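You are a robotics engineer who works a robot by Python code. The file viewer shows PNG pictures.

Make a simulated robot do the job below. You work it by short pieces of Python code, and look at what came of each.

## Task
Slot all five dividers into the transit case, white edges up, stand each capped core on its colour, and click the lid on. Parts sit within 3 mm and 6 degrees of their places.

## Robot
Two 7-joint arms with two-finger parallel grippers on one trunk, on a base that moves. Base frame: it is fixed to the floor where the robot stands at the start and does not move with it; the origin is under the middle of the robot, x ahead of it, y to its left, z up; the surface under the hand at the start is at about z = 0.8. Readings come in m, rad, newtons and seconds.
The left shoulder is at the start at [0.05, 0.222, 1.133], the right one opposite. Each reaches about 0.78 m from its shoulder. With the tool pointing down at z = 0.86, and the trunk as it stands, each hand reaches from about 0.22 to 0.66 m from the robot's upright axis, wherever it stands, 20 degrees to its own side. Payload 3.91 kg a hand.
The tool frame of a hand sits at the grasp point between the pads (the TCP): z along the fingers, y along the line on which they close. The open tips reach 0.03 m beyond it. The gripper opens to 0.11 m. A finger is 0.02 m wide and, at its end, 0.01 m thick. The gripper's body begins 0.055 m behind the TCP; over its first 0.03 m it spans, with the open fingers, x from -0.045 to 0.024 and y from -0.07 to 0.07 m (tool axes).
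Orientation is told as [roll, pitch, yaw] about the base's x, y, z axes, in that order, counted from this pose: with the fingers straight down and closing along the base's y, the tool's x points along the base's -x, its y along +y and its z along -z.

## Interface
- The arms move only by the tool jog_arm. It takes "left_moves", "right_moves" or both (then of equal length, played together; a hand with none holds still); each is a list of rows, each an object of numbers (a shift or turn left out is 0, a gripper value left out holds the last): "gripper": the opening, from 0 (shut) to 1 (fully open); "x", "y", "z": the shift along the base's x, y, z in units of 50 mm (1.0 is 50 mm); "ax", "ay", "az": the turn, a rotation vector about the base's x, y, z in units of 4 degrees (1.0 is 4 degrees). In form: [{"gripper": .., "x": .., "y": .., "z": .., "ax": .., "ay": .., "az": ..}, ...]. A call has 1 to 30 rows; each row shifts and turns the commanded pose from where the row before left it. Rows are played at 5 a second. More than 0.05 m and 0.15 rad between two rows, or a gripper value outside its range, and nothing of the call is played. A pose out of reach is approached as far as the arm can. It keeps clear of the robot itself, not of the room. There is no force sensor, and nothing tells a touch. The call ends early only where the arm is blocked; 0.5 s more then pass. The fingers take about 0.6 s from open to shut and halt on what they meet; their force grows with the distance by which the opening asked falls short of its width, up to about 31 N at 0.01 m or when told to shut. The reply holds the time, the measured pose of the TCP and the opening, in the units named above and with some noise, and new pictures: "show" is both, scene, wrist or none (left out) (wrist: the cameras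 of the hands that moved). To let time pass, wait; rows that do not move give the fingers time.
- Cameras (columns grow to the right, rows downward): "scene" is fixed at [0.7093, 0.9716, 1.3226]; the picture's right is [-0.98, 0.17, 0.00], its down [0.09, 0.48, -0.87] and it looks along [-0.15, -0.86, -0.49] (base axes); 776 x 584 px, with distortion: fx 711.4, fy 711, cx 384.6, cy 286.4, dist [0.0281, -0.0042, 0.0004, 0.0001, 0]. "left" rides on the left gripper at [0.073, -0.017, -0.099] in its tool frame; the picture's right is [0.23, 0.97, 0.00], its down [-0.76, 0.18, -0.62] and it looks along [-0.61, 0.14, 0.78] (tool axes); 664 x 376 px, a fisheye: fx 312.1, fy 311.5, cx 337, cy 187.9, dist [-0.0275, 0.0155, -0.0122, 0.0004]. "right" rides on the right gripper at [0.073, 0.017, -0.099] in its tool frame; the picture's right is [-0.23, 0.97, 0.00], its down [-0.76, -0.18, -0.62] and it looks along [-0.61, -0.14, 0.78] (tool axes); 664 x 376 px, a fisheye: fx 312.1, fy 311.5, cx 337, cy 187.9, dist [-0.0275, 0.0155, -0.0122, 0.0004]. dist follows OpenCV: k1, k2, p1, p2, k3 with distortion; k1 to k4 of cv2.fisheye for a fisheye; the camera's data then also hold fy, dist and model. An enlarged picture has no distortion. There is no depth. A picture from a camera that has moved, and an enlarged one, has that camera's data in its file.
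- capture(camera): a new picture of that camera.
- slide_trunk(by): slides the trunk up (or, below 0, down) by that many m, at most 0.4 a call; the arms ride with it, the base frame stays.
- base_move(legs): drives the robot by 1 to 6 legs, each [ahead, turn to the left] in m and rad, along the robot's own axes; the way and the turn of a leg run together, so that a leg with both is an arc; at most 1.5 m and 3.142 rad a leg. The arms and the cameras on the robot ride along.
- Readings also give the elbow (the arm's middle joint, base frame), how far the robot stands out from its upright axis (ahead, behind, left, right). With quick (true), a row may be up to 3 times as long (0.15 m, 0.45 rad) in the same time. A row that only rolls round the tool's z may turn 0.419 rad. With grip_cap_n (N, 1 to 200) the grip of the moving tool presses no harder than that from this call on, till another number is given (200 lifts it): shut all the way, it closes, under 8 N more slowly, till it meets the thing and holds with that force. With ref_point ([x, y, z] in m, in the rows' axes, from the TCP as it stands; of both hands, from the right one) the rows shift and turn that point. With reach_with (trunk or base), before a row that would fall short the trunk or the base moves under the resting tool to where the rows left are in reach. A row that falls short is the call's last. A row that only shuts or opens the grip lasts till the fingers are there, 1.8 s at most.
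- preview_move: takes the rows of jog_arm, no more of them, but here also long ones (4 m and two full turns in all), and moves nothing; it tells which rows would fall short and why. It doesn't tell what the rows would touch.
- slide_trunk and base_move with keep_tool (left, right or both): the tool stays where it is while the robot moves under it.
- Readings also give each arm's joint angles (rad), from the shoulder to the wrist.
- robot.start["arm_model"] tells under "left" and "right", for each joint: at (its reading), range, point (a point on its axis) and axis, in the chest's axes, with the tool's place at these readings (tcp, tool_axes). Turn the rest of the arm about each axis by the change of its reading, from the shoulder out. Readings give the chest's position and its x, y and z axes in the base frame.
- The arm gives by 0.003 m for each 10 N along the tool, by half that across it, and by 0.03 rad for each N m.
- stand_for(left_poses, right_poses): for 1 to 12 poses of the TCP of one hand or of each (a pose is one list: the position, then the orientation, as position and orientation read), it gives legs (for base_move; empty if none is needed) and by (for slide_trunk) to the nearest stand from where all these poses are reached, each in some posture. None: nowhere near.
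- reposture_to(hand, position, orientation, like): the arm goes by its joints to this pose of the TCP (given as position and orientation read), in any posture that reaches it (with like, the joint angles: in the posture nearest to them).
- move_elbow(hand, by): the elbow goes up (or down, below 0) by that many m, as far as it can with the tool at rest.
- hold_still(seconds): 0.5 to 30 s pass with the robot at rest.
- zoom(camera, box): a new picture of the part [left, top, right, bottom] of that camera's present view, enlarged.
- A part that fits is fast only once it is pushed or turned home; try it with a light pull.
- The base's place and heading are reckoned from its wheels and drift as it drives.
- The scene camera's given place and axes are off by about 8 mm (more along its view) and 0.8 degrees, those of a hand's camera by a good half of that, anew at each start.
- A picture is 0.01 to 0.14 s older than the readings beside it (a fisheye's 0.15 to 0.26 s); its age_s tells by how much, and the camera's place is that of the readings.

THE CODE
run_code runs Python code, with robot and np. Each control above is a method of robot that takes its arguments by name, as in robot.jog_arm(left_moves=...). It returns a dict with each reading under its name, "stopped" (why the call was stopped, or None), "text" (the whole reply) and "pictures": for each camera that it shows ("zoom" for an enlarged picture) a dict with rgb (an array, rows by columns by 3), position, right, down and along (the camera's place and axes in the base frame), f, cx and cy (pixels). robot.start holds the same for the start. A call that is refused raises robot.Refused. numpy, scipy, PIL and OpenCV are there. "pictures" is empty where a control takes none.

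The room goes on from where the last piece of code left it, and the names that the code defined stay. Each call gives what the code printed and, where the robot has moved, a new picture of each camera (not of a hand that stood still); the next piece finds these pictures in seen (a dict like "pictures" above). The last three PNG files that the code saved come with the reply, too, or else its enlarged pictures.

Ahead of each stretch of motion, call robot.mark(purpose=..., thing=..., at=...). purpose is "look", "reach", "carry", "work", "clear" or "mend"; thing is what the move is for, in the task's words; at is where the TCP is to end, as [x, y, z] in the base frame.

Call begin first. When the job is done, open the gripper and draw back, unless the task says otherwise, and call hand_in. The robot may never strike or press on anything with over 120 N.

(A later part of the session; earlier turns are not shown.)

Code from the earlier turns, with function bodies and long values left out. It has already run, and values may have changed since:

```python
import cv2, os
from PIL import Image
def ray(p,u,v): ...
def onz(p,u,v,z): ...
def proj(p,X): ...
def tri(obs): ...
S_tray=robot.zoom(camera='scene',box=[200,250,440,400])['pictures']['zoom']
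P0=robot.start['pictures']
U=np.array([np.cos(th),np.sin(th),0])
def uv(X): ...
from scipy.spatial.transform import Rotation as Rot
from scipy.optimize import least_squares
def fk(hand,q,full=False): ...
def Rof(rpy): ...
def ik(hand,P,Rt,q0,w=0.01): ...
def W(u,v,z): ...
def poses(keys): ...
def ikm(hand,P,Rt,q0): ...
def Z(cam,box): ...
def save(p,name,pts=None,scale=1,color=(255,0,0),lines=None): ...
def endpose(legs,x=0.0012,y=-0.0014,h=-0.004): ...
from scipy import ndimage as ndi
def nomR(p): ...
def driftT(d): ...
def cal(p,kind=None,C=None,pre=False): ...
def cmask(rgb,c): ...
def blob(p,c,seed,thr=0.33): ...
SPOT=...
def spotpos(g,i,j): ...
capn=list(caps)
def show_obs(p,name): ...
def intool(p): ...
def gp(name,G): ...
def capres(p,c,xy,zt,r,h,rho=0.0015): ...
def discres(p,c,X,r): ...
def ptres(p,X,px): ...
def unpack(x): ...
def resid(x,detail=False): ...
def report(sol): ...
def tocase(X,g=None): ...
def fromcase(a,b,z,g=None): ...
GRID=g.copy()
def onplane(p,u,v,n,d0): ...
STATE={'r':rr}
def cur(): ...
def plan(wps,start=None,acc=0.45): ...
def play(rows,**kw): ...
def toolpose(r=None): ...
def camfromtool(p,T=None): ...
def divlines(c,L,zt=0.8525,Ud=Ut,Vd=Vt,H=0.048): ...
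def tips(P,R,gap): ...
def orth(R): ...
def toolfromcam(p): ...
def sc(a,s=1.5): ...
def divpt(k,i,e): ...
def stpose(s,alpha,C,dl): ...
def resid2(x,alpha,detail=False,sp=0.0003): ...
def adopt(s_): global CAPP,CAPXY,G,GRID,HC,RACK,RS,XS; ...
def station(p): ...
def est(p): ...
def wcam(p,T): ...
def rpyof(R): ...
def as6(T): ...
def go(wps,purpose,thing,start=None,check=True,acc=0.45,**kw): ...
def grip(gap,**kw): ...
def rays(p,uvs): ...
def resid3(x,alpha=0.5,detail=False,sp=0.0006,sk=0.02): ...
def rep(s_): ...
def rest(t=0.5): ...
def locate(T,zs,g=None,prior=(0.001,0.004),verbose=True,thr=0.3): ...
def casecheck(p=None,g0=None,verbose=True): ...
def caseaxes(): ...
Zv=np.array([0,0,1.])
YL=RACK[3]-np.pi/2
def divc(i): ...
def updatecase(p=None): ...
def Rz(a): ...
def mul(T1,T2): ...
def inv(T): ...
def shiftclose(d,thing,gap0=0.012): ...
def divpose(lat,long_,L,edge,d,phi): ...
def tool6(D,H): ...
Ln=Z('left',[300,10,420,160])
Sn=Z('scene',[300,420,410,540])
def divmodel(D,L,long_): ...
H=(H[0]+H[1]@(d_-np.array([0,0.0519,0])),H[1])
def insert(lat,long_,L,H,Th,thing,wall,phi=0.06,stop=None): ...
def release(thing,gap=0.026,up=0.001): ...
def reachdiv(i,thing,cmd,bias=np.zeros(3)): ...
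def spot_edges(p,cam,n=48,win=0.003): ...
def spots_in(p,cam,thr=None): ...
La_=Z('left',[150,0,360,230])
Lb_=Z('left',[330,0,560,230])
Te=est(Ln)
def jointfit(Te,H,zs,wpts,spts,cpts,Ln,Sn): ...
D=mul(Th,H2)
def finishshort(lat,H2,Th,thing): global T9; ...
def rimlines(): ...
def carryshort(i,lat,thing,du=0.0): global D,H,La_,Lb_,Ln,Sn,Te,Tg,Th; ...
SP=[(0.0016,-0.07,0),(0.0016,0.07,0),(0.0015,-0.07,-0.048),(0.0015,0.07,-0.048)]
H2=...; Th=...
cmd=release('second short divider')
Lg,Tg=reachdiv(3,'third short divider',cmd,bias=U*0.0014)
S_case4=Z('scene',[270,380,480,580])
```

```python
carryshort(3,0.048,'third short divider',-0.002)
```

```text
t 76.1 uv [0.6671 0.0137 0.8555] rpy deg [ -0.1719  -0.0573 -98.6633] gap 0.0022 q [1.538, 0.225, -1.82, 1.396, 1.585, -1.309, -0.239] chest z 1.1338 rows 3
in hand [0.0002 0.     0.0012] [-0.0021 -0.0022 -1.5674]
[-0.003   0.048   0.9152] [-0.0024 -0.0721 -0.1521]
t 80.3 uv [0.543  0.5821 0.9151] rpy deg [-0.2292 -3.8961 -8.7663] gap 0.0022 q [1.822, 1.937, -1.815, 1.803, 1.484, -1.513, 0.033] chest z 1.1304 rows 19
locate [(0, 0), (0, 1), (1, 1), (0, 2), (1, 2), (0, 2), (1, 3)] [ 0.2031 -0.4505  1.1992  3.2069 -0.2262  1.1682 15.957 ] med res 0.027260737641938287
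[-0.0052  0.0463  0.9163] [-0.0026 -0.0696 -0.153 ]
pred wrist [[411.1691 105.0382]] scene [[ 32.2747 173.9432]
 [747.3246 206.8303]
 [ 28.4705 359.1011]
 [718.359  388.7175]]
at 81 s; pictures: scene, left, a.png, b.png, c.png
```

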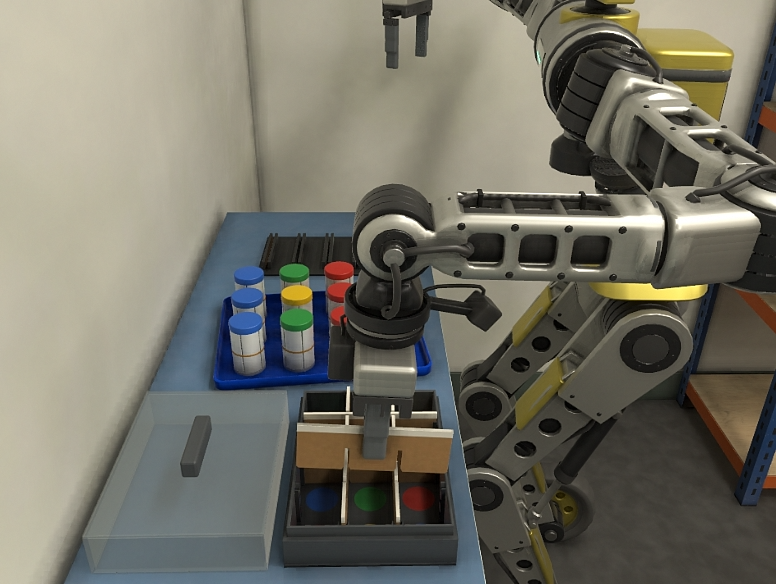

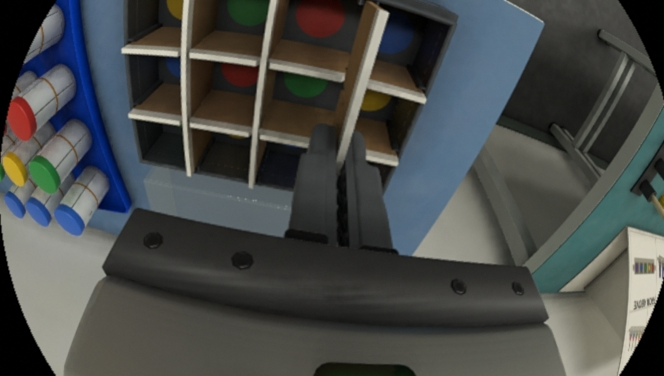

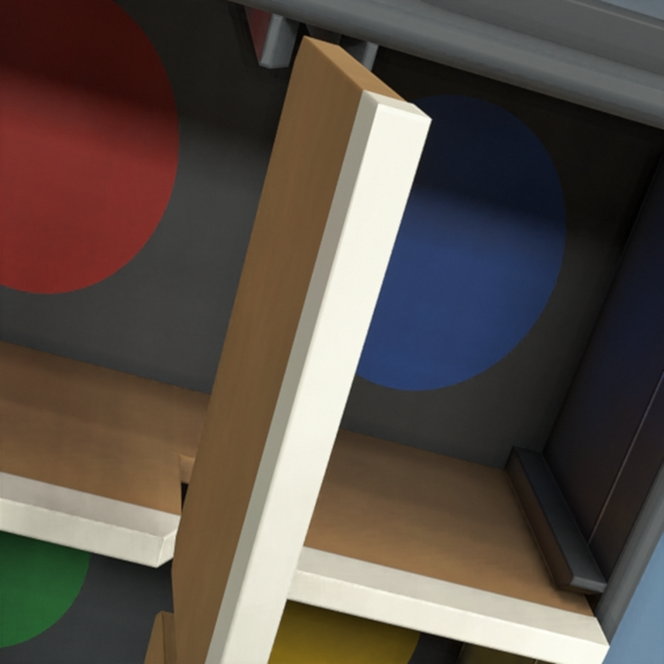

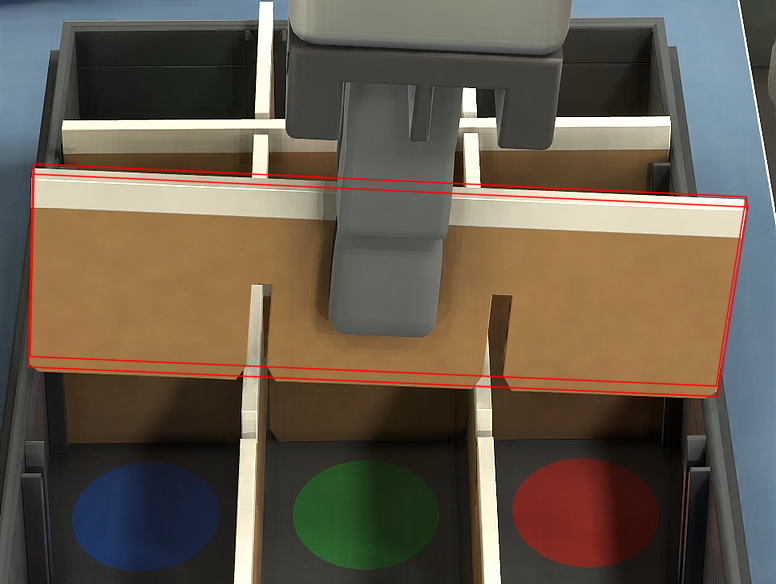

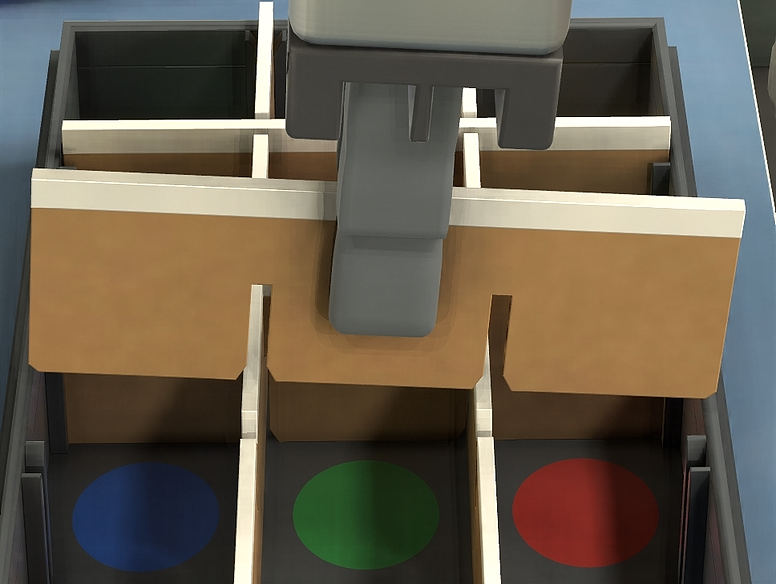

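```python
Th,H2=jointfit(Te,H,[La_,Lb_],[((0,0.07,0),(404.5,111.5))],list(zip(SP,[(31.5,179),(745,210),(29,364),(717,391)])),
   [(fromcase(-0.024,0.0441,0.8542),(161,551))],Ln,Sn)
assert np.linalg.norm(H2[0]-H[0])<0.0025
finishshort(0.048,H2,Th,'third short divider')
```

```text
fit [ 0.147  -0.4205  1.2131  2.9417 -0.6897  1.15   15.9627 -0.338  -0.0618  1.0872  0.2962  3.7231 -0.4988] [(0, 0), (0, 1), (1, 1), (0, 2), (1, 2), (0, 2), (1, 3)]
[ 0.3 -0.4 -0.5  0.   0.2 -0.1 -0.8 -0.2  0.1  0.3 -1.   1. ]
tool [-0.0053  0.0463  0.9163] [-0.0028 -0.0701 -0.153 ] divider [-0.0049  0.0462  0.914 ] [-0.0643  0.0007 -0.0004] H [-0.0001 -0.0001  0.0023]
t 83.7 uv [0.5482 0.5847 0.8561] rpy deg [ 0.1146 -0.2292 -8.7663] gap 0.0022 q [1.838, 1.848, -2.056, 1.702, 1.464, -1.353, 0.038] chest z 1.1348 rows 13
locate [(0, 1), (1, 1), (0, 2), (1, 2), (0, 2), (1, 3)] [ 0.2509 -0.9689  0.414   1.7122  1.9649  0.1561 15.9623] med res 0.018163459464051734
[0.0002 0.0482 0.8562] [ 0.0044 -0.0032 -0.1531] [-0.0005  0.0481  0.8555] [-0.0019 -0.0058 -0.1526]
divider top [0.0004 0.0482 0.8539] [ 0.0026 -0.0063 -0.0004]
at 84 s; pictures: scene, left, a.png, b.png
```

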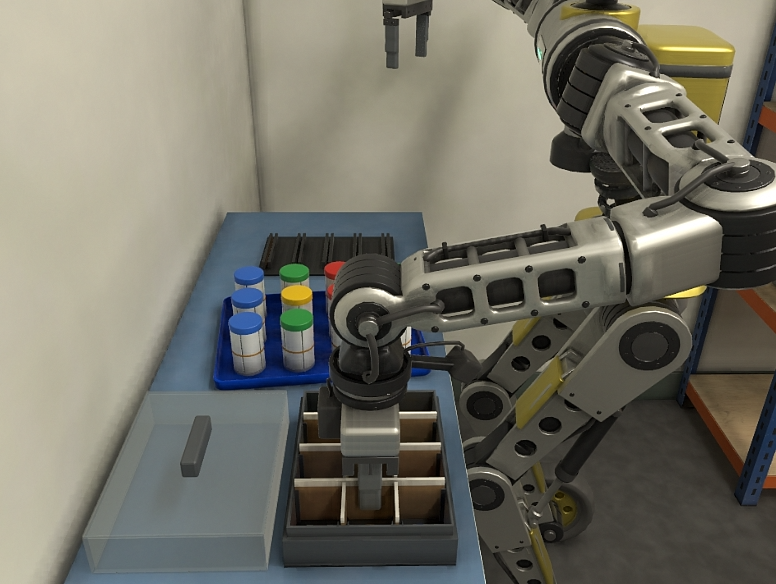

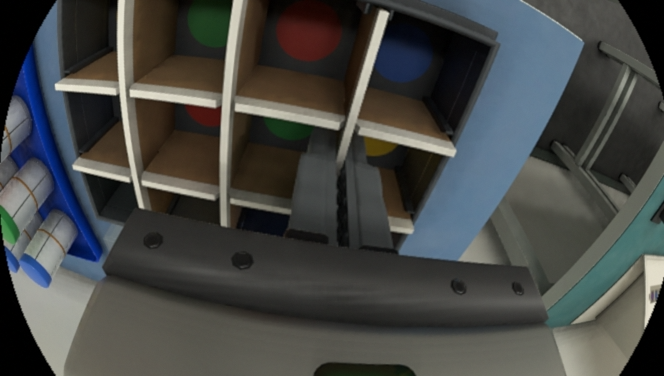

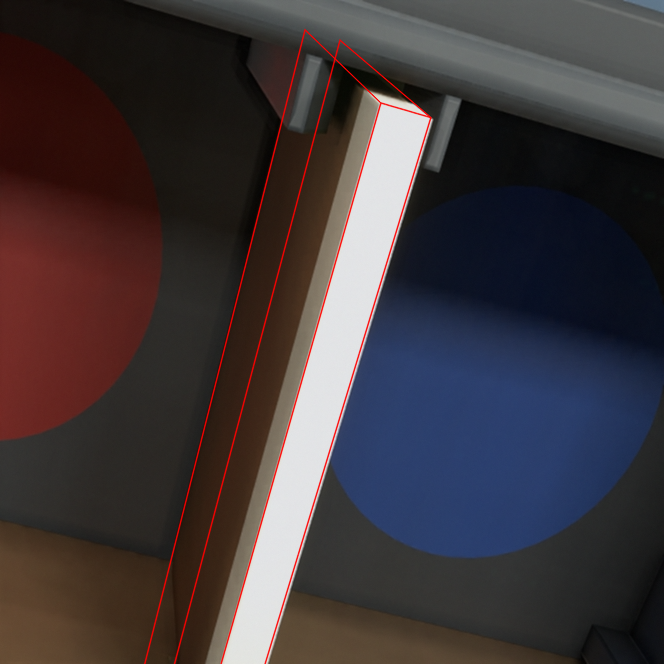

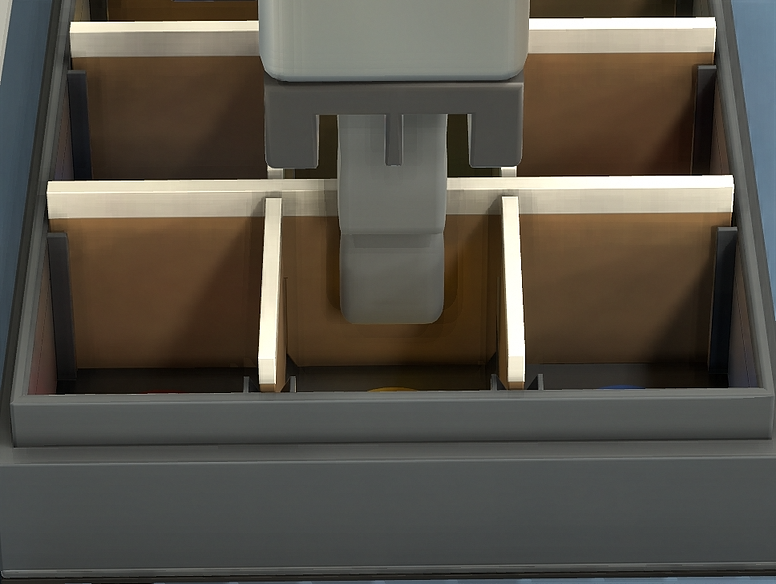

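```python
ct=cal(S_tray); print(CAPP)
for k,px in [('R2',(477,434)),('G2',(318,446)),('B2',(160,457)),('Y2',(631,423))]:
    xy=CAPXY[capn.index(k)]; o,d=ray(ct,*px); t=(np.linalg.norm(xy-o[:2])-0.0195)/np.linalg.norm(d[:2]); print(k,'bottom z',o[2]+t*d[2])
YD=GRID[3]-np.pi/4; ZCORE=CAPP[0]+0.015; GOPEN=0.056
def fitcap(p,T,col,X0,fixz=False):
    cam=wcam(p,T); c=None
    m=(cmask(p['rgb'],col)>0.33).astype(np.uint8); m=cv2.morphologyEx(m,cv2.MORPH_OPEN,np.ones((7,7),np.uint8)); m=ndi.binary_fill_holes(m)
    lab,n=ndi.label(m); sd=proj(cam,X0)[0]; l=lab[int(sd[1]),int(sd[0])]
    assert l>0,'cap not found'
    cs,_=cv2.findContours((lab==l).astype(np.uint8),cv2.RETR_EXTERNAL,cv2.CHAIN_APPROX_NONE); c=max(cs,key=len)[:,0].astype(float)[::6]
    c=c[(c.min(1)>2)&(c.max(1)<660)]
    x=np.array(X0,float)
    for fs in (2.0,0.6,0.2):
        s=least_squares(lambda a:np.r_[capres(cam,c,a[:2],a[2],CAPP[1],CAPP[2])*1000,(a[2]-X0[2])*(3000 if fixz else 300)],x,loss='cauchy',f_scale=fs,x_scale=0.001); x=s.x
    return x,np.mean(np.abs(s.fun)<0.3)
def circ(X,r=0.02,n=24):
    a=np.linspace(0,2*np.pi,n+1); Q=np.array(X)+np.stack([r*np.cos(a),r*np.sin(a),0*a],1); return list(zip(Q[:-1],Q[1:]))
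def reachcore(k,cmd,zup=0.927):
    global Lc,Tc,Xc
    xy=CAPXY[capn.index(k)]; thing={'G':'green','B':'blue','R':'red','Y':'yellow'}[k[0]]+' core'
    r=go([dict(p=[cmd[0],cmd[1],zup],rpy=cmd[3:],v=0.13,rad=0.018),dict(p=[xy[0],xy[1],zup],yaw=YD,rad=0.02,g=GOPEN),dict(p=[xy[0],xy[1],ZCORE],yaw=YD,v=0.09)],'reach',thing,start=cmd)
    rest()
    Lc=Z('left',[260,50,440,230]); Tc=est(Lc)
    Xc,q=fitcap(Lc,Tc,k[0],np.r_[xy,CAPP[0]]); print('cap vs model',(Xc-np.r_[xy,CAPP[0]])*1000,'inliers',q,'cap in tool',Tc[1].T@(Xc-Tc[0])*1000)
    save(wcam(Lc,Tc),'a.png',lines=circ(Xc))
cmd=release('third short divider')
reachcore('G2',cmd)
S_case5=Z('scene',[270,380,480,580]); save(cal(S_case5),'c.png',lines=rimlines())
```

```text
[0.8749 0.0199 0.0091]
R2 bottom z 0.8044181622016388
G2 bottom z 0.8041801842713623
B2 bottom z 0.8043163985415325
Y2 bottom z 0.8043082863868378
t 85.0 uv [0.5495 0.5842 0.856 ] rpy deg [ 0.2292 -0.2292 -8.7663] gap 0.0262 q [1.838, 1.845, -2.056, 1.7, 1.466, -1.353, 0.04] chest z 1.1347 rows 1
t 87.9 uv [0.639  0.3271 0.889 ] rpy deg [  0.1719   0.0573 -53.9153] gap 0.0562 q [1.698, 1.216, -1.913, 1.934, 1.531, -1.349, 0.084] chest z 1.1354 rows 12
cap vs model [-1.2677  0.186   0.3898] inliers 0.8985507246376812 cap in tool [ 0.8685 -0.5815 13.8047]
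at 88 s; pictures: scene, left, a.png, c.png
```

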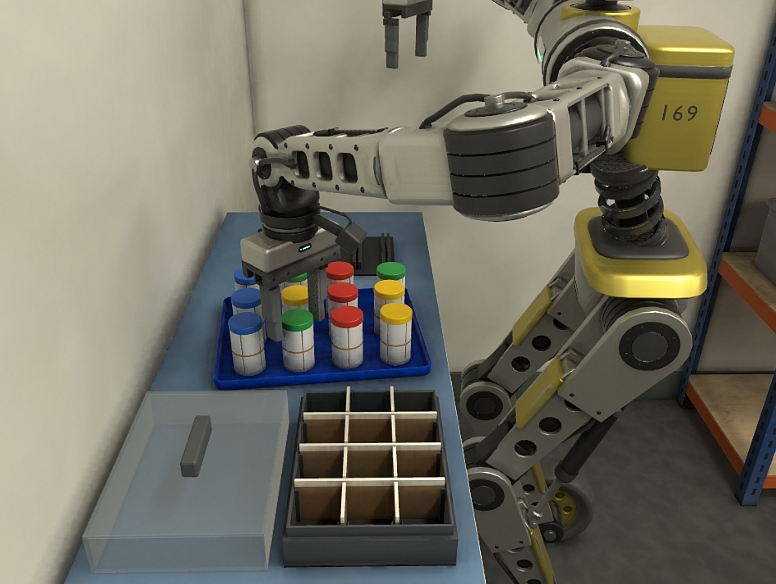

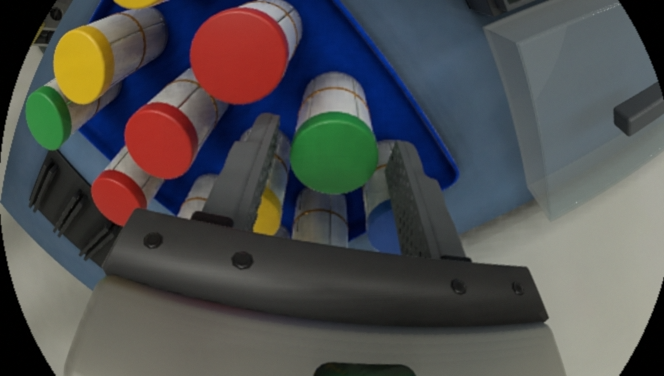

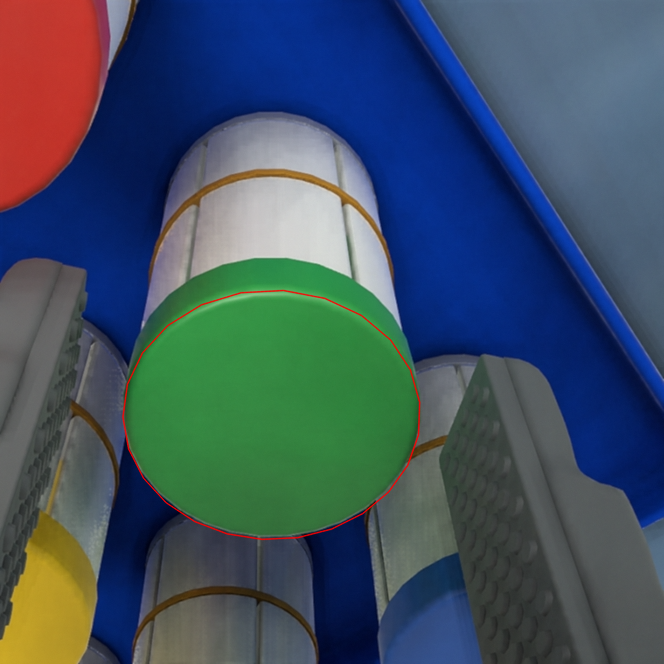

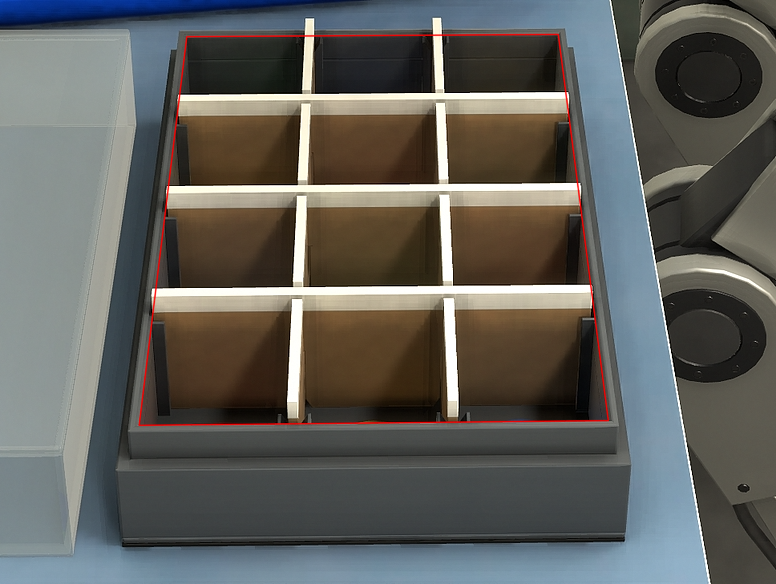

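```python
def scenecaps(keys,p=None):
    p=p or Z('scene',[200,250,440,400]); cam=cal(p); out={}
    for k in keys:
        xy=CAPXY[capn.index(k)]; c=blob(p,k[0],proj(cam,np.r_[xy,CAPP[0]])[0])
        if c is None: continue
        x=xy
        for fs in (1,0.2):
            s=least_squares(lambda a:capres(cam,c,a,*CAPP)*1000,x,loss='cauchy',f_scale=fs,x_scale=0.001); x=s.x
        out[k]=np.round((x-xy)*1000,2)
    return out
print(scenecaps(['G2','B2','R2','Y2'],S_tray)); print(scenecaps(['G2','B2','R2','Y2']))
```

```text
{'G2': array([-0.14,  0.  ]), 'B2': array([0.03, 0.02]), 'R2': array([-0.02,  0.01]), 'Y2': array([-0.07,  0.05])}
{'G2': array([-0.75,  0.07]), 'B2': array([0.2 , 0.25]), 'R2': array([-0.04,  0.02]), 'Y2': array([-0.06, -0.02])}
at 88 s; pictures: 229_zoom.png
```

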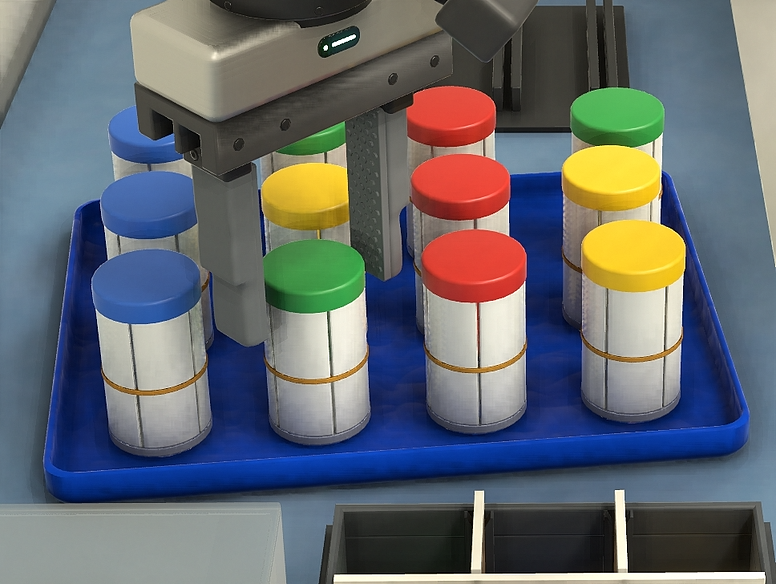

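```python
ZD=0.8542; HCORE=0.0707
def div_edges(p,cam,win=0.0035):
    rgb=cv2.GaussianBlur(p['rgb'].astype(np.float32),(0,0),0.8); h_,w_=rgb.shape[:2]
    val=rgb.min(2); sat=(rgb.max(2)-val)/(rgb.max(2)+1)
    cpos=tocase(cam['position']); out=[]; tt=np.linspace(-win,win,57)
    for ax,offs,half,cross in [(0,(-0.024,0.024),0.09,(-0.048,0,0.048)),(1,(-0.048,0,0.048),0.067,(-0.024,0.024))]:
        for off in offs:
            sg=np.sign(off-cpos[ax]) or 1; e=off+sg*0.0016
            for s in np.arange(-half,half,0.003):
                if min(abs(s-c) for c in cross)<0.007: continue
                Q=np.array([fromcase(e+sg*t,s,ZD) if ax==0 else fromcase(s,e+sg*t,ZD) for t in tt[[0,-1]]])
                if ((Q[0]-cam['position'])@cam['along'])<0.02: continue
                q=proj(cam,Q)
                if q.min()<2 or q[:,0].max()>w_-3 or q[:,1].max()>h_-3: continue
                q=np.linspace(q[0],q[1],57); co=[q[:,1],q[:,0]]; v=ndi.map_coordinates(val,co,order=1); sa=ndi.map_coordinates(sat,co,order=1)
                dv=v[4:]-v[:-4]; k=np.argmin(dv)+2
                if k<8 or k>50: continue
                hi,lo=v[k-6],v[k+6]
                if hi<125 or sa[k-6]>0.2 or lo>0.55*hi: continue
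                t=(hi+lo)/2; j=k-6+np.argmax(v[k-6:k+7]<t); fr=(v[j-1]-t)/max(v[j-1]-v[j],1e-6)
                out.append((ax,e,off,*(q[j-1]+(q[j]-q[j-1])*fr)))
    return np.array(out).reshape(-1,5)
def edgeres(cam,E):
    d=rays(cam,E[:,3:5]); o=cam['position']; X=o+d*((ZD-o[2])/d[:,2])[:,None]-np.array([GRID[0],GRID[1],0])
    A_,B_=caseaxes(); return np.where(E[:,0]==0,X@A_,X@B_)-E[:,1]
def locate2(T,zs,verbose=True,draw=None):
    obs=[];Es=[]
    for p in zs: obs+=spot_edges(p,wcam(p,T)); Es.append(div_edges(p,wcam(p,T)))
    def mk(d): return T[0]+d[:3],Rot.from_rotvec(d[3:6]).as_matrix()@T[1]
    def f(d):
        Tn=mk(d); return np.concatenate([discres(wcam(p,Tn),c,spotpos(GRID,*ij),0.01597)/0.0005 for p,_,ij,c in obs]+[edgeres(wcam(p,Tn),E)/0.0008 for p,E in zip(zs,Es) if len(E)]+[d[:3]/0.001,d[3:6]/0.002])
    s=least_squares(f,np.zeros(6),loss='cauchy',x_scale=0.001); Tn=mk(s.x)
    if verbose:
        EE=np.concatenate(Es); er=np.concatenate([edgeres(wcam(p,Tn),E) for p,E in zip(zs,Es) if len(E)])
        print('locate',np.round(s.x*1000,2),[o[2] for o in obs],{(int(ax),float(off)):(int(m.sum()),round(float(np.median(er[m]))*1000,2)) for ax,off in sorted(set(map(tuple,EE[:,[0,2]]))) for m in [(EE[:,0]==ax)&(EE[:,2]==off)]})
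    if draw:
        ims=[]
        for p,E in zip(zs,Es):
            im=np.ascontiguousarray(p['rgb']).copy()
            for a in E[:,3:5]: cv2.circle(im,(int(a[0]),int(a[1])),2,(255,0,0),-1)
            for o in obs:
                if o[0] is p:
                    for a in o[3]: cv2.circle(im,(int(a[0]),int(a[1])),2,(255,0,255),-1)
            ims.append(im)
        Image.fromarray(np.hstack(ims)).save(draw)
    return Tn
CN={'G':'green','B':'blue','R':'red','Y':'yellow'}
def carrycore(k,ij,zup=0.976):
    global Th,Xh,Hc,Lh
    assert SPOT[ij]==k[0]; thing=CN[k[0]]+' core'
    e=Tc[1].T@(Xc-Tc[0]); d=Tc[1]@np.array([e[0],e[1],0]) if np.hypot(e[0],e[1])>0.0015 else np.zeros(3)
    robot.mark(purpose='reach',thing=thing,at=[float(a) for a in Tc[0]+d])
    rows=[dict(gripper=0.034/0.11)]
    if d.any(): rows=[dict(x=float(d[0]/0.05),y=float(d[1]/0.05),gripper=0.048/0.11)]+rows
    play(rows); STATE['cmd'][:3]+=d; cmd=STATE['cmd'].copy()
    assert 0.036<STATE['r']['left_finger_gap']<0.042
    t=spotpos(GRID,*ij); zh=ZD+0.010+HCORE+0.015
    r=go([dict(p=[cmd[0],cmd[1],zup],yaw=YD,v=0.15,rad=0.02),dict(p=[t[0],t[1],zup],yaw=YD,rad=0.015,v=0.2),dict(p=[t[0],t[1],zh],yaw=YD,v=0.08)],'carry',thing,start=cmd); rest()
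    Lh=Z('left',[260,50,440,230]); Te=est(Lh)
    Th=locate2(Te,[Z('left',[130,0,360,230]),Z('left',[330,0,560,230])],draw='a.png')
    Xh,q=fitcap(Lh,Th,k[0],Th[0]+Th[1]@np.array([0 if d.any() else e[0],0,e[2]]),fixz=True); Hc=Th[1].T@(Xh-Th[0])
    ax=Th[1]@(Tc[1].T@np.array([0,0,-1.])); bot=Xh+ax*HCORE
    print('cap in tool',Hc*1000,'inl',q,'top off',(tocase(Xh)-tocase(t))[:2]*1000,'bottom off',(tocase(bot)-tocase(t))[:2]*1000,'bottom z',bot[2])
    v0=proj(cal(P0['scene']),(Xh+bot)/2)[0]; Sh=Z('scene',[v0[0]-70,v0[1]-55,v0[0]+70,v0[1]+50]); save(cal(Sh),'b.png',lines=circ(Xh)+circ(bot))
    STATE['bot']=bot; STATE['ij']=ij; STATE['thing']=thing
carrycore('G2',(2,0))
```

```text
t 88.9 uv [0.639  0.3269 0.8892] rpy deg [  0.2292   0.0573 -53.9726] gap 0.0393 q [1.698, 1.216, -1.913, 1.934, 1.531, -1.349, 0.084] chest z 1.1354 rows 1
t 91.3 uv [0.5988 0.4629 0.9507] rpy deg [  0.2292   0.0573 -53.9726] gap 0.0393 q [1.862, 1.627, -1.82, 1.927, 1.566, -1.613, -0.328] chest z 1.1337 rows 9
locate [ 0.25 -0.62 -0.89  6.11  0.53  0.61] [(0, 0), (2, 0), (1, 1), (1, 1), (2, 1), (1, 2), (2, 3)] {(0, -0.024): (14, -0.03), (0, 0.024): (36, -0.04), (1, -0.048): (28, 0.01), (1, 0.0): (21, 0.25), (1, 0.048): (12, 0.17)}
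cap in tool [ 0.8699  0.0712 14.0101] inl 0.927536231884058 top off [ 2.0263 -0.6457] bottom off [ 1.8824 -0.2249] bottom z 0.8652444033479489
at 92 s; pictures: scene, left, a.png, b.png
```

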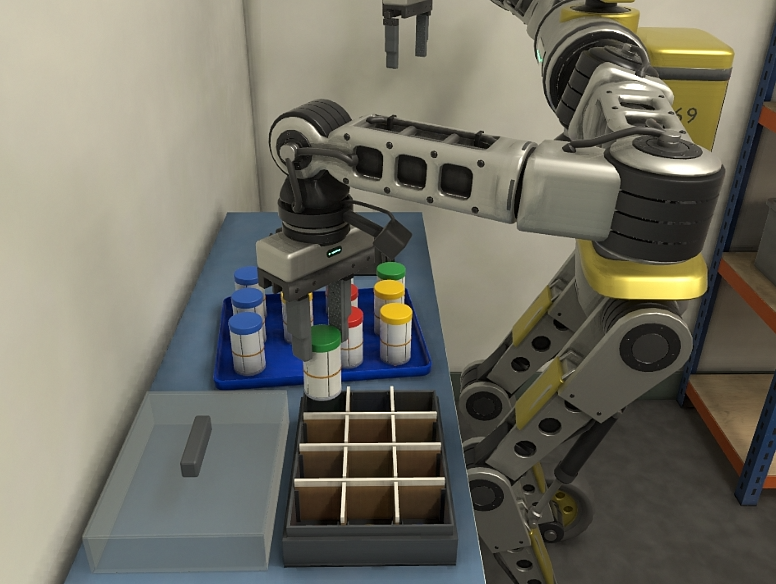

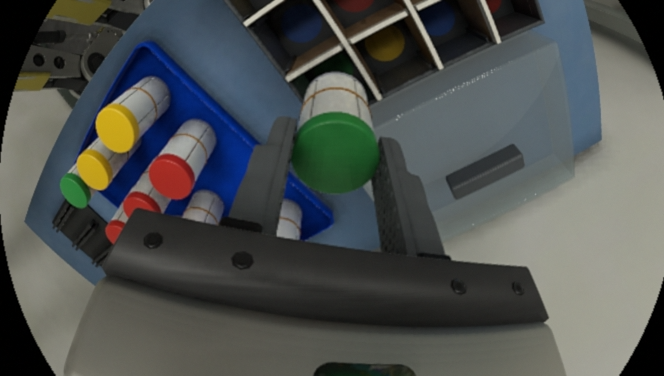

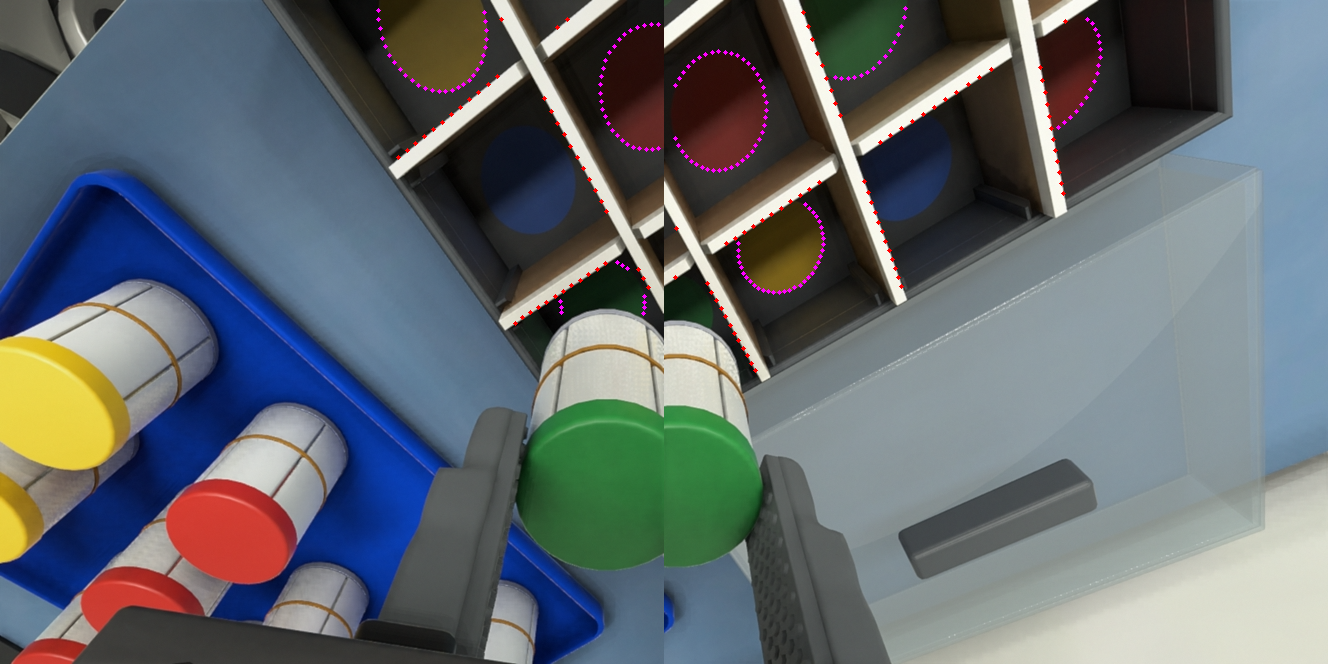

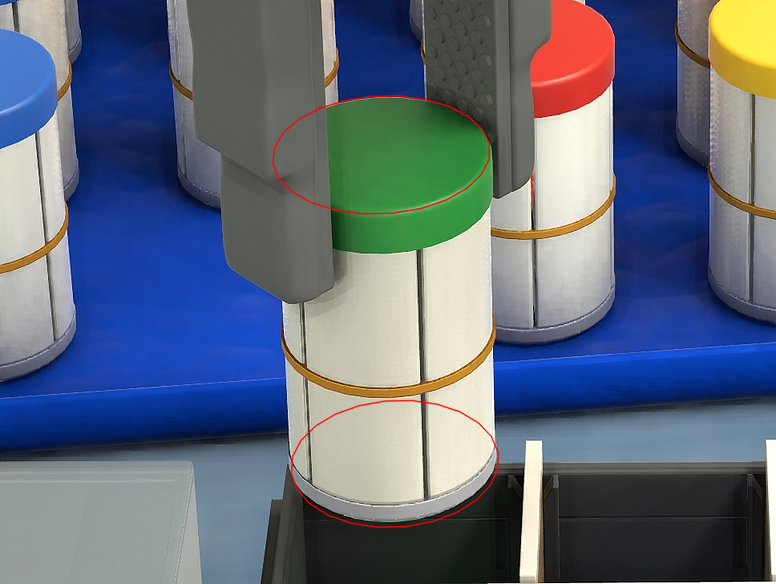

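```python
def placecore(press=0.001):
    bot=STATE['bot']; t=spotpos(GRID,*STATE['ij']); d=t-bot; cmd=STATE['cmd'].copy()
    dd=np.array([d[0],d[1],0]); assert np.linalg.norm(dd)<0.005
    r=go([dict(p=cmd[:3]+dd-Zv*0.004,rpy=cmd[3:],v=0.03,rad=0.002),dict(p=cmd[:3]+dd+Zv*(d[2]+0.006),rpy=cmd[3:],v=0.07),dict(p=cmd[:3]+dd+Zv*(d[2]-press),rpy=cmd[3:],v=0.03)],'carry',STATE['thing'],start=cmd); rest()
    Lp=Z('left',[260,50,440,230]); Te=est(Lp)
    Tp=locate2(Te,[Z('left',[130,0,360,230]),Z('left',[330,0,560,230])],verbose=True)
    X,q=fitcap(Lp,Tp,SPOT[STATE['ij']],Tp[0]+Tp[1]@Hc,fixz=True)
    print('placed: cap in tool',Tp[1].T@(X-Tp[0])*1000,'inl',q,'off',(tocase(X)-tocase(t))[:2]*1000,'top z',X[2])
    return X,(tocase(X)-tocase(t))[:2]
X,off=placecore()
v0=proj(cal(P0['scene']),X)[0]; Sh=Z('scene',[v0[0]-70,v0[1]-45,v0[0]+70,v0[1]+60]); save(cal(Sh),'b.png',lines=circ(X))
```

```text
t 93.3 uv [0.5989 0.4642 0.8891] rpy deg [  0.2292   0.1146 -53.9153] gap 0.0393 q [1.733, 1.616, -1.908, 1.911, 1.503, -1.41, -0.33] chest z 1.1338 rows 6
locate [-0.56 -0.21 -0.21  5.07  1.17  2.  ] [(0, 0), (1, 1), (1, 1), (2, 1), (1, 2), (2, 3)] {(0, -0.024): (13, -0.02), (0, 0.024): (33, -0.06), (1, -0.048): (22, 0.08), (1, 0.0): (20, 0.23), (1, 0.048): (12, 0.13)}
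placed: cap in tool [ 0.8777  0.0764 14.0095] inl 0.920863309352518 off [0.1065 1.1197] top z 0.8745793437694319
at 94 s; pictures: scene, left, b.png
```

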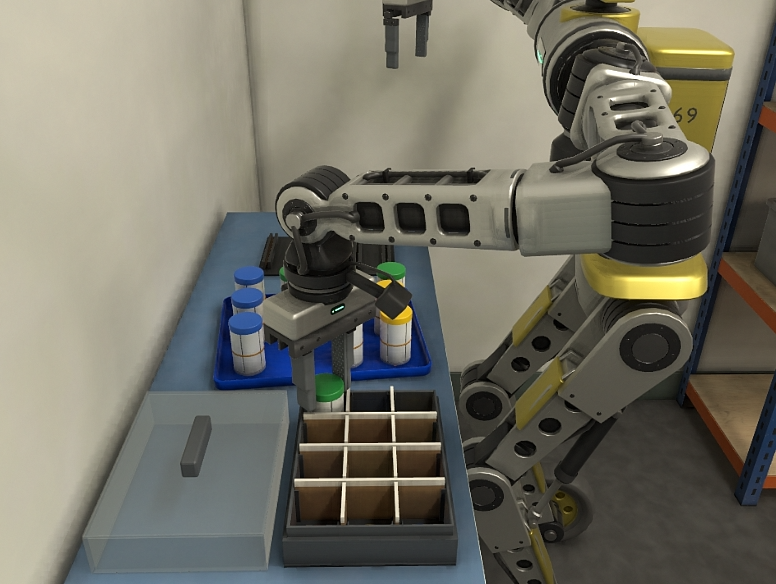

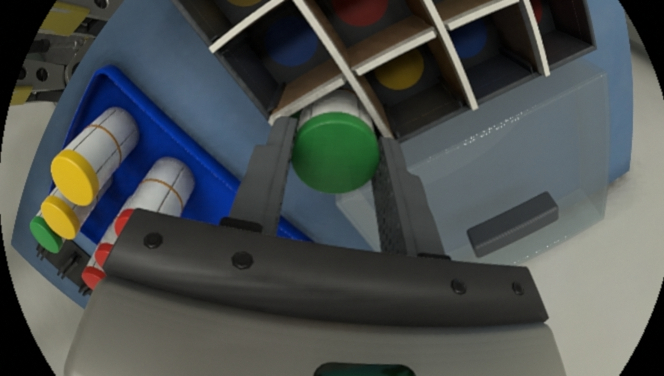

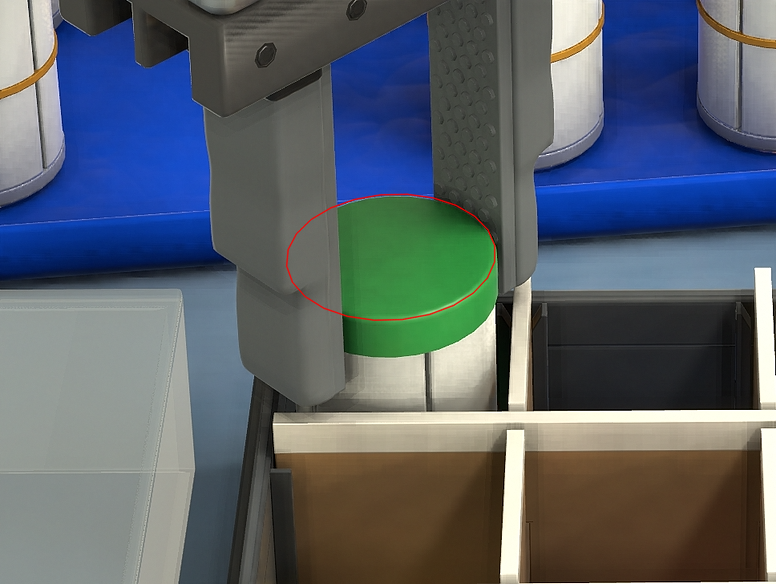

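```python
GOPEN=0.054
def docore(k,ij,prev):
    cmd=release(prev,gap=GOPEN,up=0.0)
    reachcore(k,cmd)
    e=Tc[1].T@(Xc-Tc[0]); assert np.hypot(e[0],e[1])<0.005 and 0.011<e[2]<0.019
    carrycore(k,ij)
    X,off=placecore(press=0.0013)
    assert np.linalg.norm(off)<0.0022 and 0.872<X[2]<0.8765
    return X
X=docore('B2',(1,0),'green core')
Sx=Z('scene',[270,350,480,580]); save(cal(Sx),'c.png',lines=rimlines()+circ(X))
```

```text
t 94.4 uv [0.5969 0.4636 0.8873] rpy deg [  0.1146   0.1146 -53.9153] gap 0.054 q [1.731, 1.616, -1.909, 1.911, 1.501, -1.405, -0.328] chest z 1.1337 rows 1
t 96.5 uv [0.7006 0.3341 0.8893] rpy deg [  0.2292   0.1146 -53.9153] gap 0.054 q [1.738, 1.063, -1.969, 1.648, 1.632, -1.316, -0.07] chest z 1.1339 rows 8
cap vs model [-1.0134  0.6992  1.1198] inliers 0.8055555555555556 cap in tool [ 2.1677 -0.4474 13.268 ]
t 97.6 uv [0.7015 0.3369 0.8887] rpy deg [  0.1146   0.1146 -53.9153] gap 0.0395 q [1.738, 1.072, -1.969, 1.653, 1.63, -1.316, -0.073] chest z 1.1339 rows 2
t 100.0 uv [0.5488 0.4626 0.949 ] rpy deg [  0.1146   0.1146 -53.9153] gap 0.0395 q [1.972, 1.799, -1.881, 2.101, 1.532, -1.688, -0.318] chest z 1.1296 rows 10
locate [-0.15 -0.49 -0.05  3.88 -0.33  0.7 ] [(0, 0), (0, 1), (0, 1), (1, 1), (2, 1), (0, 2), (1, 2), (1, 3), (2, 3)] {(0, -0.024): (37, -0.0), (0, 0.024): (35, 0.04), (1, -0.048): (39, 0.02), (1, 0.0): (32, 0.26), (1, 0.048): (23, 0.18)}
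cap in tool [ 0.581  -0.1743 13.7291] inl 0.6462585034013606 top off [ 0.0692 -0.3656] bottom off [ 0.0512 -0.1031] bottom z 0.8644893244598859
t 102.0 uv [0.5494 0.4631 0.8879] rpy deg [  0.2292   0.1146 -53.9153] gap 0.0395 q [1.855, 1.785, -2.0, 2.082, 1.44, -1.47, -0.314] chest z 1.1297 rows 6
locate [ 0.83 -0.72  1.22  3.84 -0.09  2.02] [(0, 0), (0, 1), (0, 1), (1, 1), (2, 1), (0, 2), (1, 2), (1, 3)] {(0, -0.024): (34, -0.01), (0, 0.024): (27, -0.03), (1, -0.048): (22, 0.08), (1, 0.0): (31, 0.23), (1, 0.048): (23, 0.13)}
placed: cap in tool [ 0.5069 -0.2009 13.8524] inl 0.676056338028169 off [ 1.2424 -0.1347] top z 0.8752993676114175
at 103 s; pictures: scene, left, a.png, b.png, c.png
```

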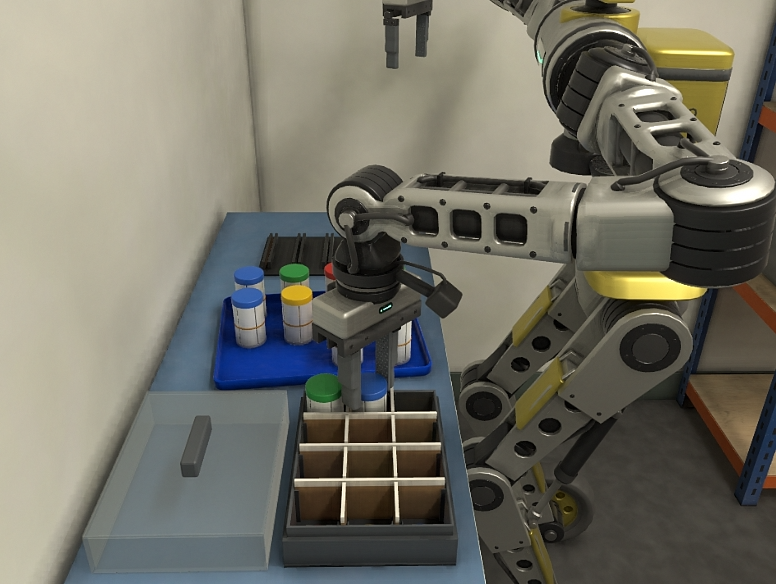

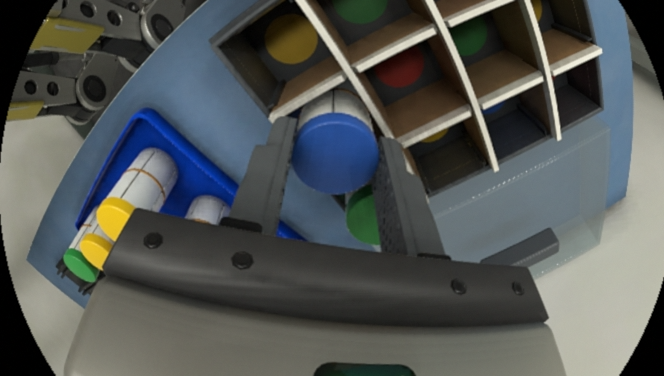

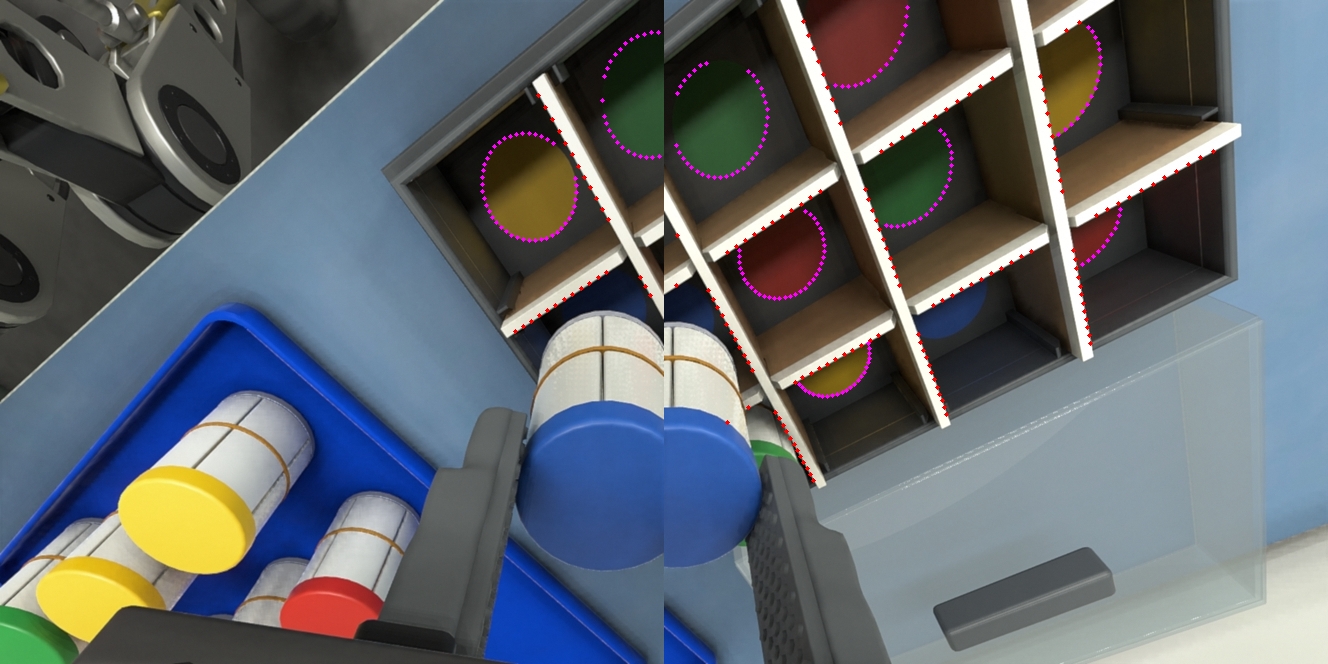

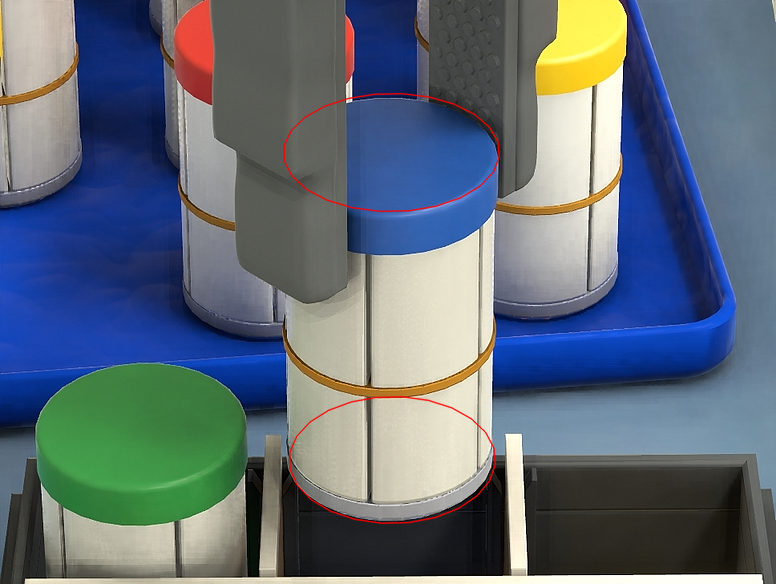

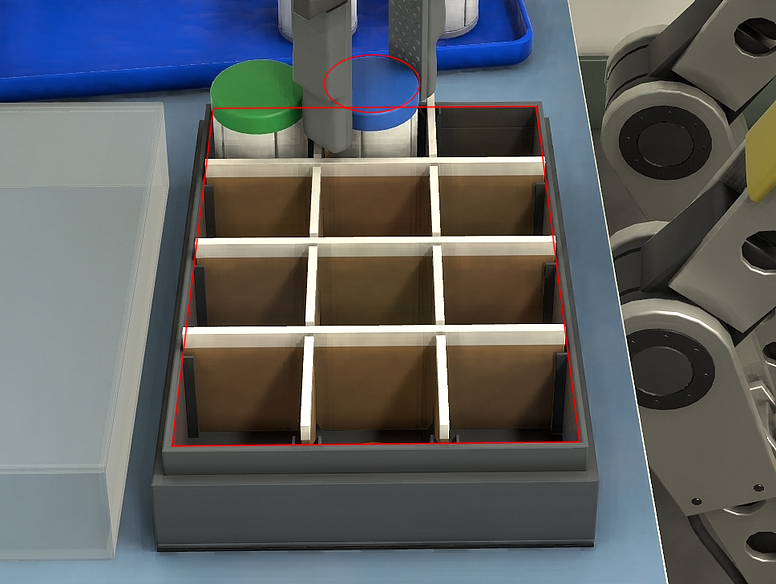

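```python
def placedcaps(cells,p=None,zt=0.8746):
    p=p or Z('scene',[270,350,480,560]); cam=cal(p); out={}
    for ij in cells:
        t=spotpos(GRID,*ij); c=blob(p,SPOT[ij],proj(cam,np.r_[t[:2],zt])[0])
        if c is None: out[ij]=None; continue
        x=t[:2]
        for fs in (1,0.2):
            s=least_squares(lambda a:capres(cam,c,a,zt,*CAPP[1:])*1000,x,loss='cauchy',f_scale=fs,x_scale=0.001); x=s.x
        out[ij]=(np.round((tocase(np.r_[x,0])-tocase(t))[:2]*1000,2).tolist(),round(float(np.mean(np.abs(s.fun)<0.4)),2))
    return out
print(placedcaps([(2,0),(1,0)],Sx))
```

```text
{(2, 0): ([0.21, 1.28], 0.42), (1, 0): ([1.59, -0.83], 0.5)}
at 103 s; pictures: none, as the robot has not moved
```

```python
X=docore('Y2',(0,0),'blue core')
Sx=Z('scene',[270,350,480,580]); save(cal(Sx),'c.png',lines=rimlines()+circ(X)); print(placedcaps([(2,0),(1,0),(0,0)],Sx))
```

```text
t 103.1 uv [0.5509 0.4628 0.8867] rpy deg [  0.2292   0.1146 -53.9153] gap 0.0543 q [1.854, 1.784, -2.004, 2.079, 1.44, -1.463, -0.316] chest z 1.1296 rows 1
t 105.1 uv [0.5165 0.3145 0.8892] rpy deg [  0.2292   0.1146 -53.9153] gap 0.0543 q [1.768, 1.464, -2.014, 2.423, 1.393, -1.395, 0.34] chest z 1.1316 rows 8
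cap vs model [-0.5951  0.7795  0.7082] inliers 0.9424460431654677 cap in tool [ 0.6755 -1.1574 13.5061]
t 106.2 uv [0.5164 0.3147 0.8895] rpy deg [  0.2292   0.     -53.9153] gap 0.0393 q [1.768, 1.466, -2.014, 2.424, 1.395, -1.396, 0.339] chest z 1.1316 rows 1
t 108.4 uv [0.503  0.4637 0.9487] rpy deg [  0.2292   0.     -53.9153] gap 0.0393 q [1.958, 1.969, -1.826, 2.253, 1.517, -1.745, -0.333] chest z 1.1316 rows 9
locate [-0.19 -0.28  0.02  5.51 -1.16  1.03] [(0, 0), (0, 0), (0, 1), (1, 1), (0, 2), (1, 2), (1, 3)] {(0, -0.024): (34, 0.12), (0, 0.024): (33, -0.04), (1, -0.048): (39, 0.0), (1, 0.0): (35, 0.24), (1, 0.048): (35, 0.11)}
cap in tool [ 0.5353  0.0287 13.8495] inl 0.9492753623188406 top off [ 0.5756 -0.1382] bottom off [0.576  0.2147] bottom z 0.8641218775092159
t 110.5 uv [0.5025 0.4637 0.8891] rpy deg [  0.2292   0.1146 -53.9153] gap 0.0393 q [1.913, 1.977, -2.033, 2.231, 1.372, -1.538, -0.342] chest z 1.1343 rows 6
locate [-0.33 -0.74  0.21  3.6  -0.87  0.63] [(0, 1), (1, 1), (0, 2), (1, 2)] {(0, -0.024): (27, 0.14), (0, 0.024): (28, -0.08), (1, -0.048): (18, 0.06), (1, 0.0): (35, 0.2), (1, 0.048): (35, 0.07)}
placed: cap in tool [ 0.5996  0.0407 13.704 ] inl 0.9492753623188406 off [0.8782 0.0744] top z 0.8754765195676276
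{(2, 0): ([0.38, 1.72], 0.55), (1, 0): ([1.87, -0.91], 0.65), (0, 0): ([0.52, -0.34], 0.42)}
at 111 s; pictures: scene, left, a.png, b.png, c.png
```

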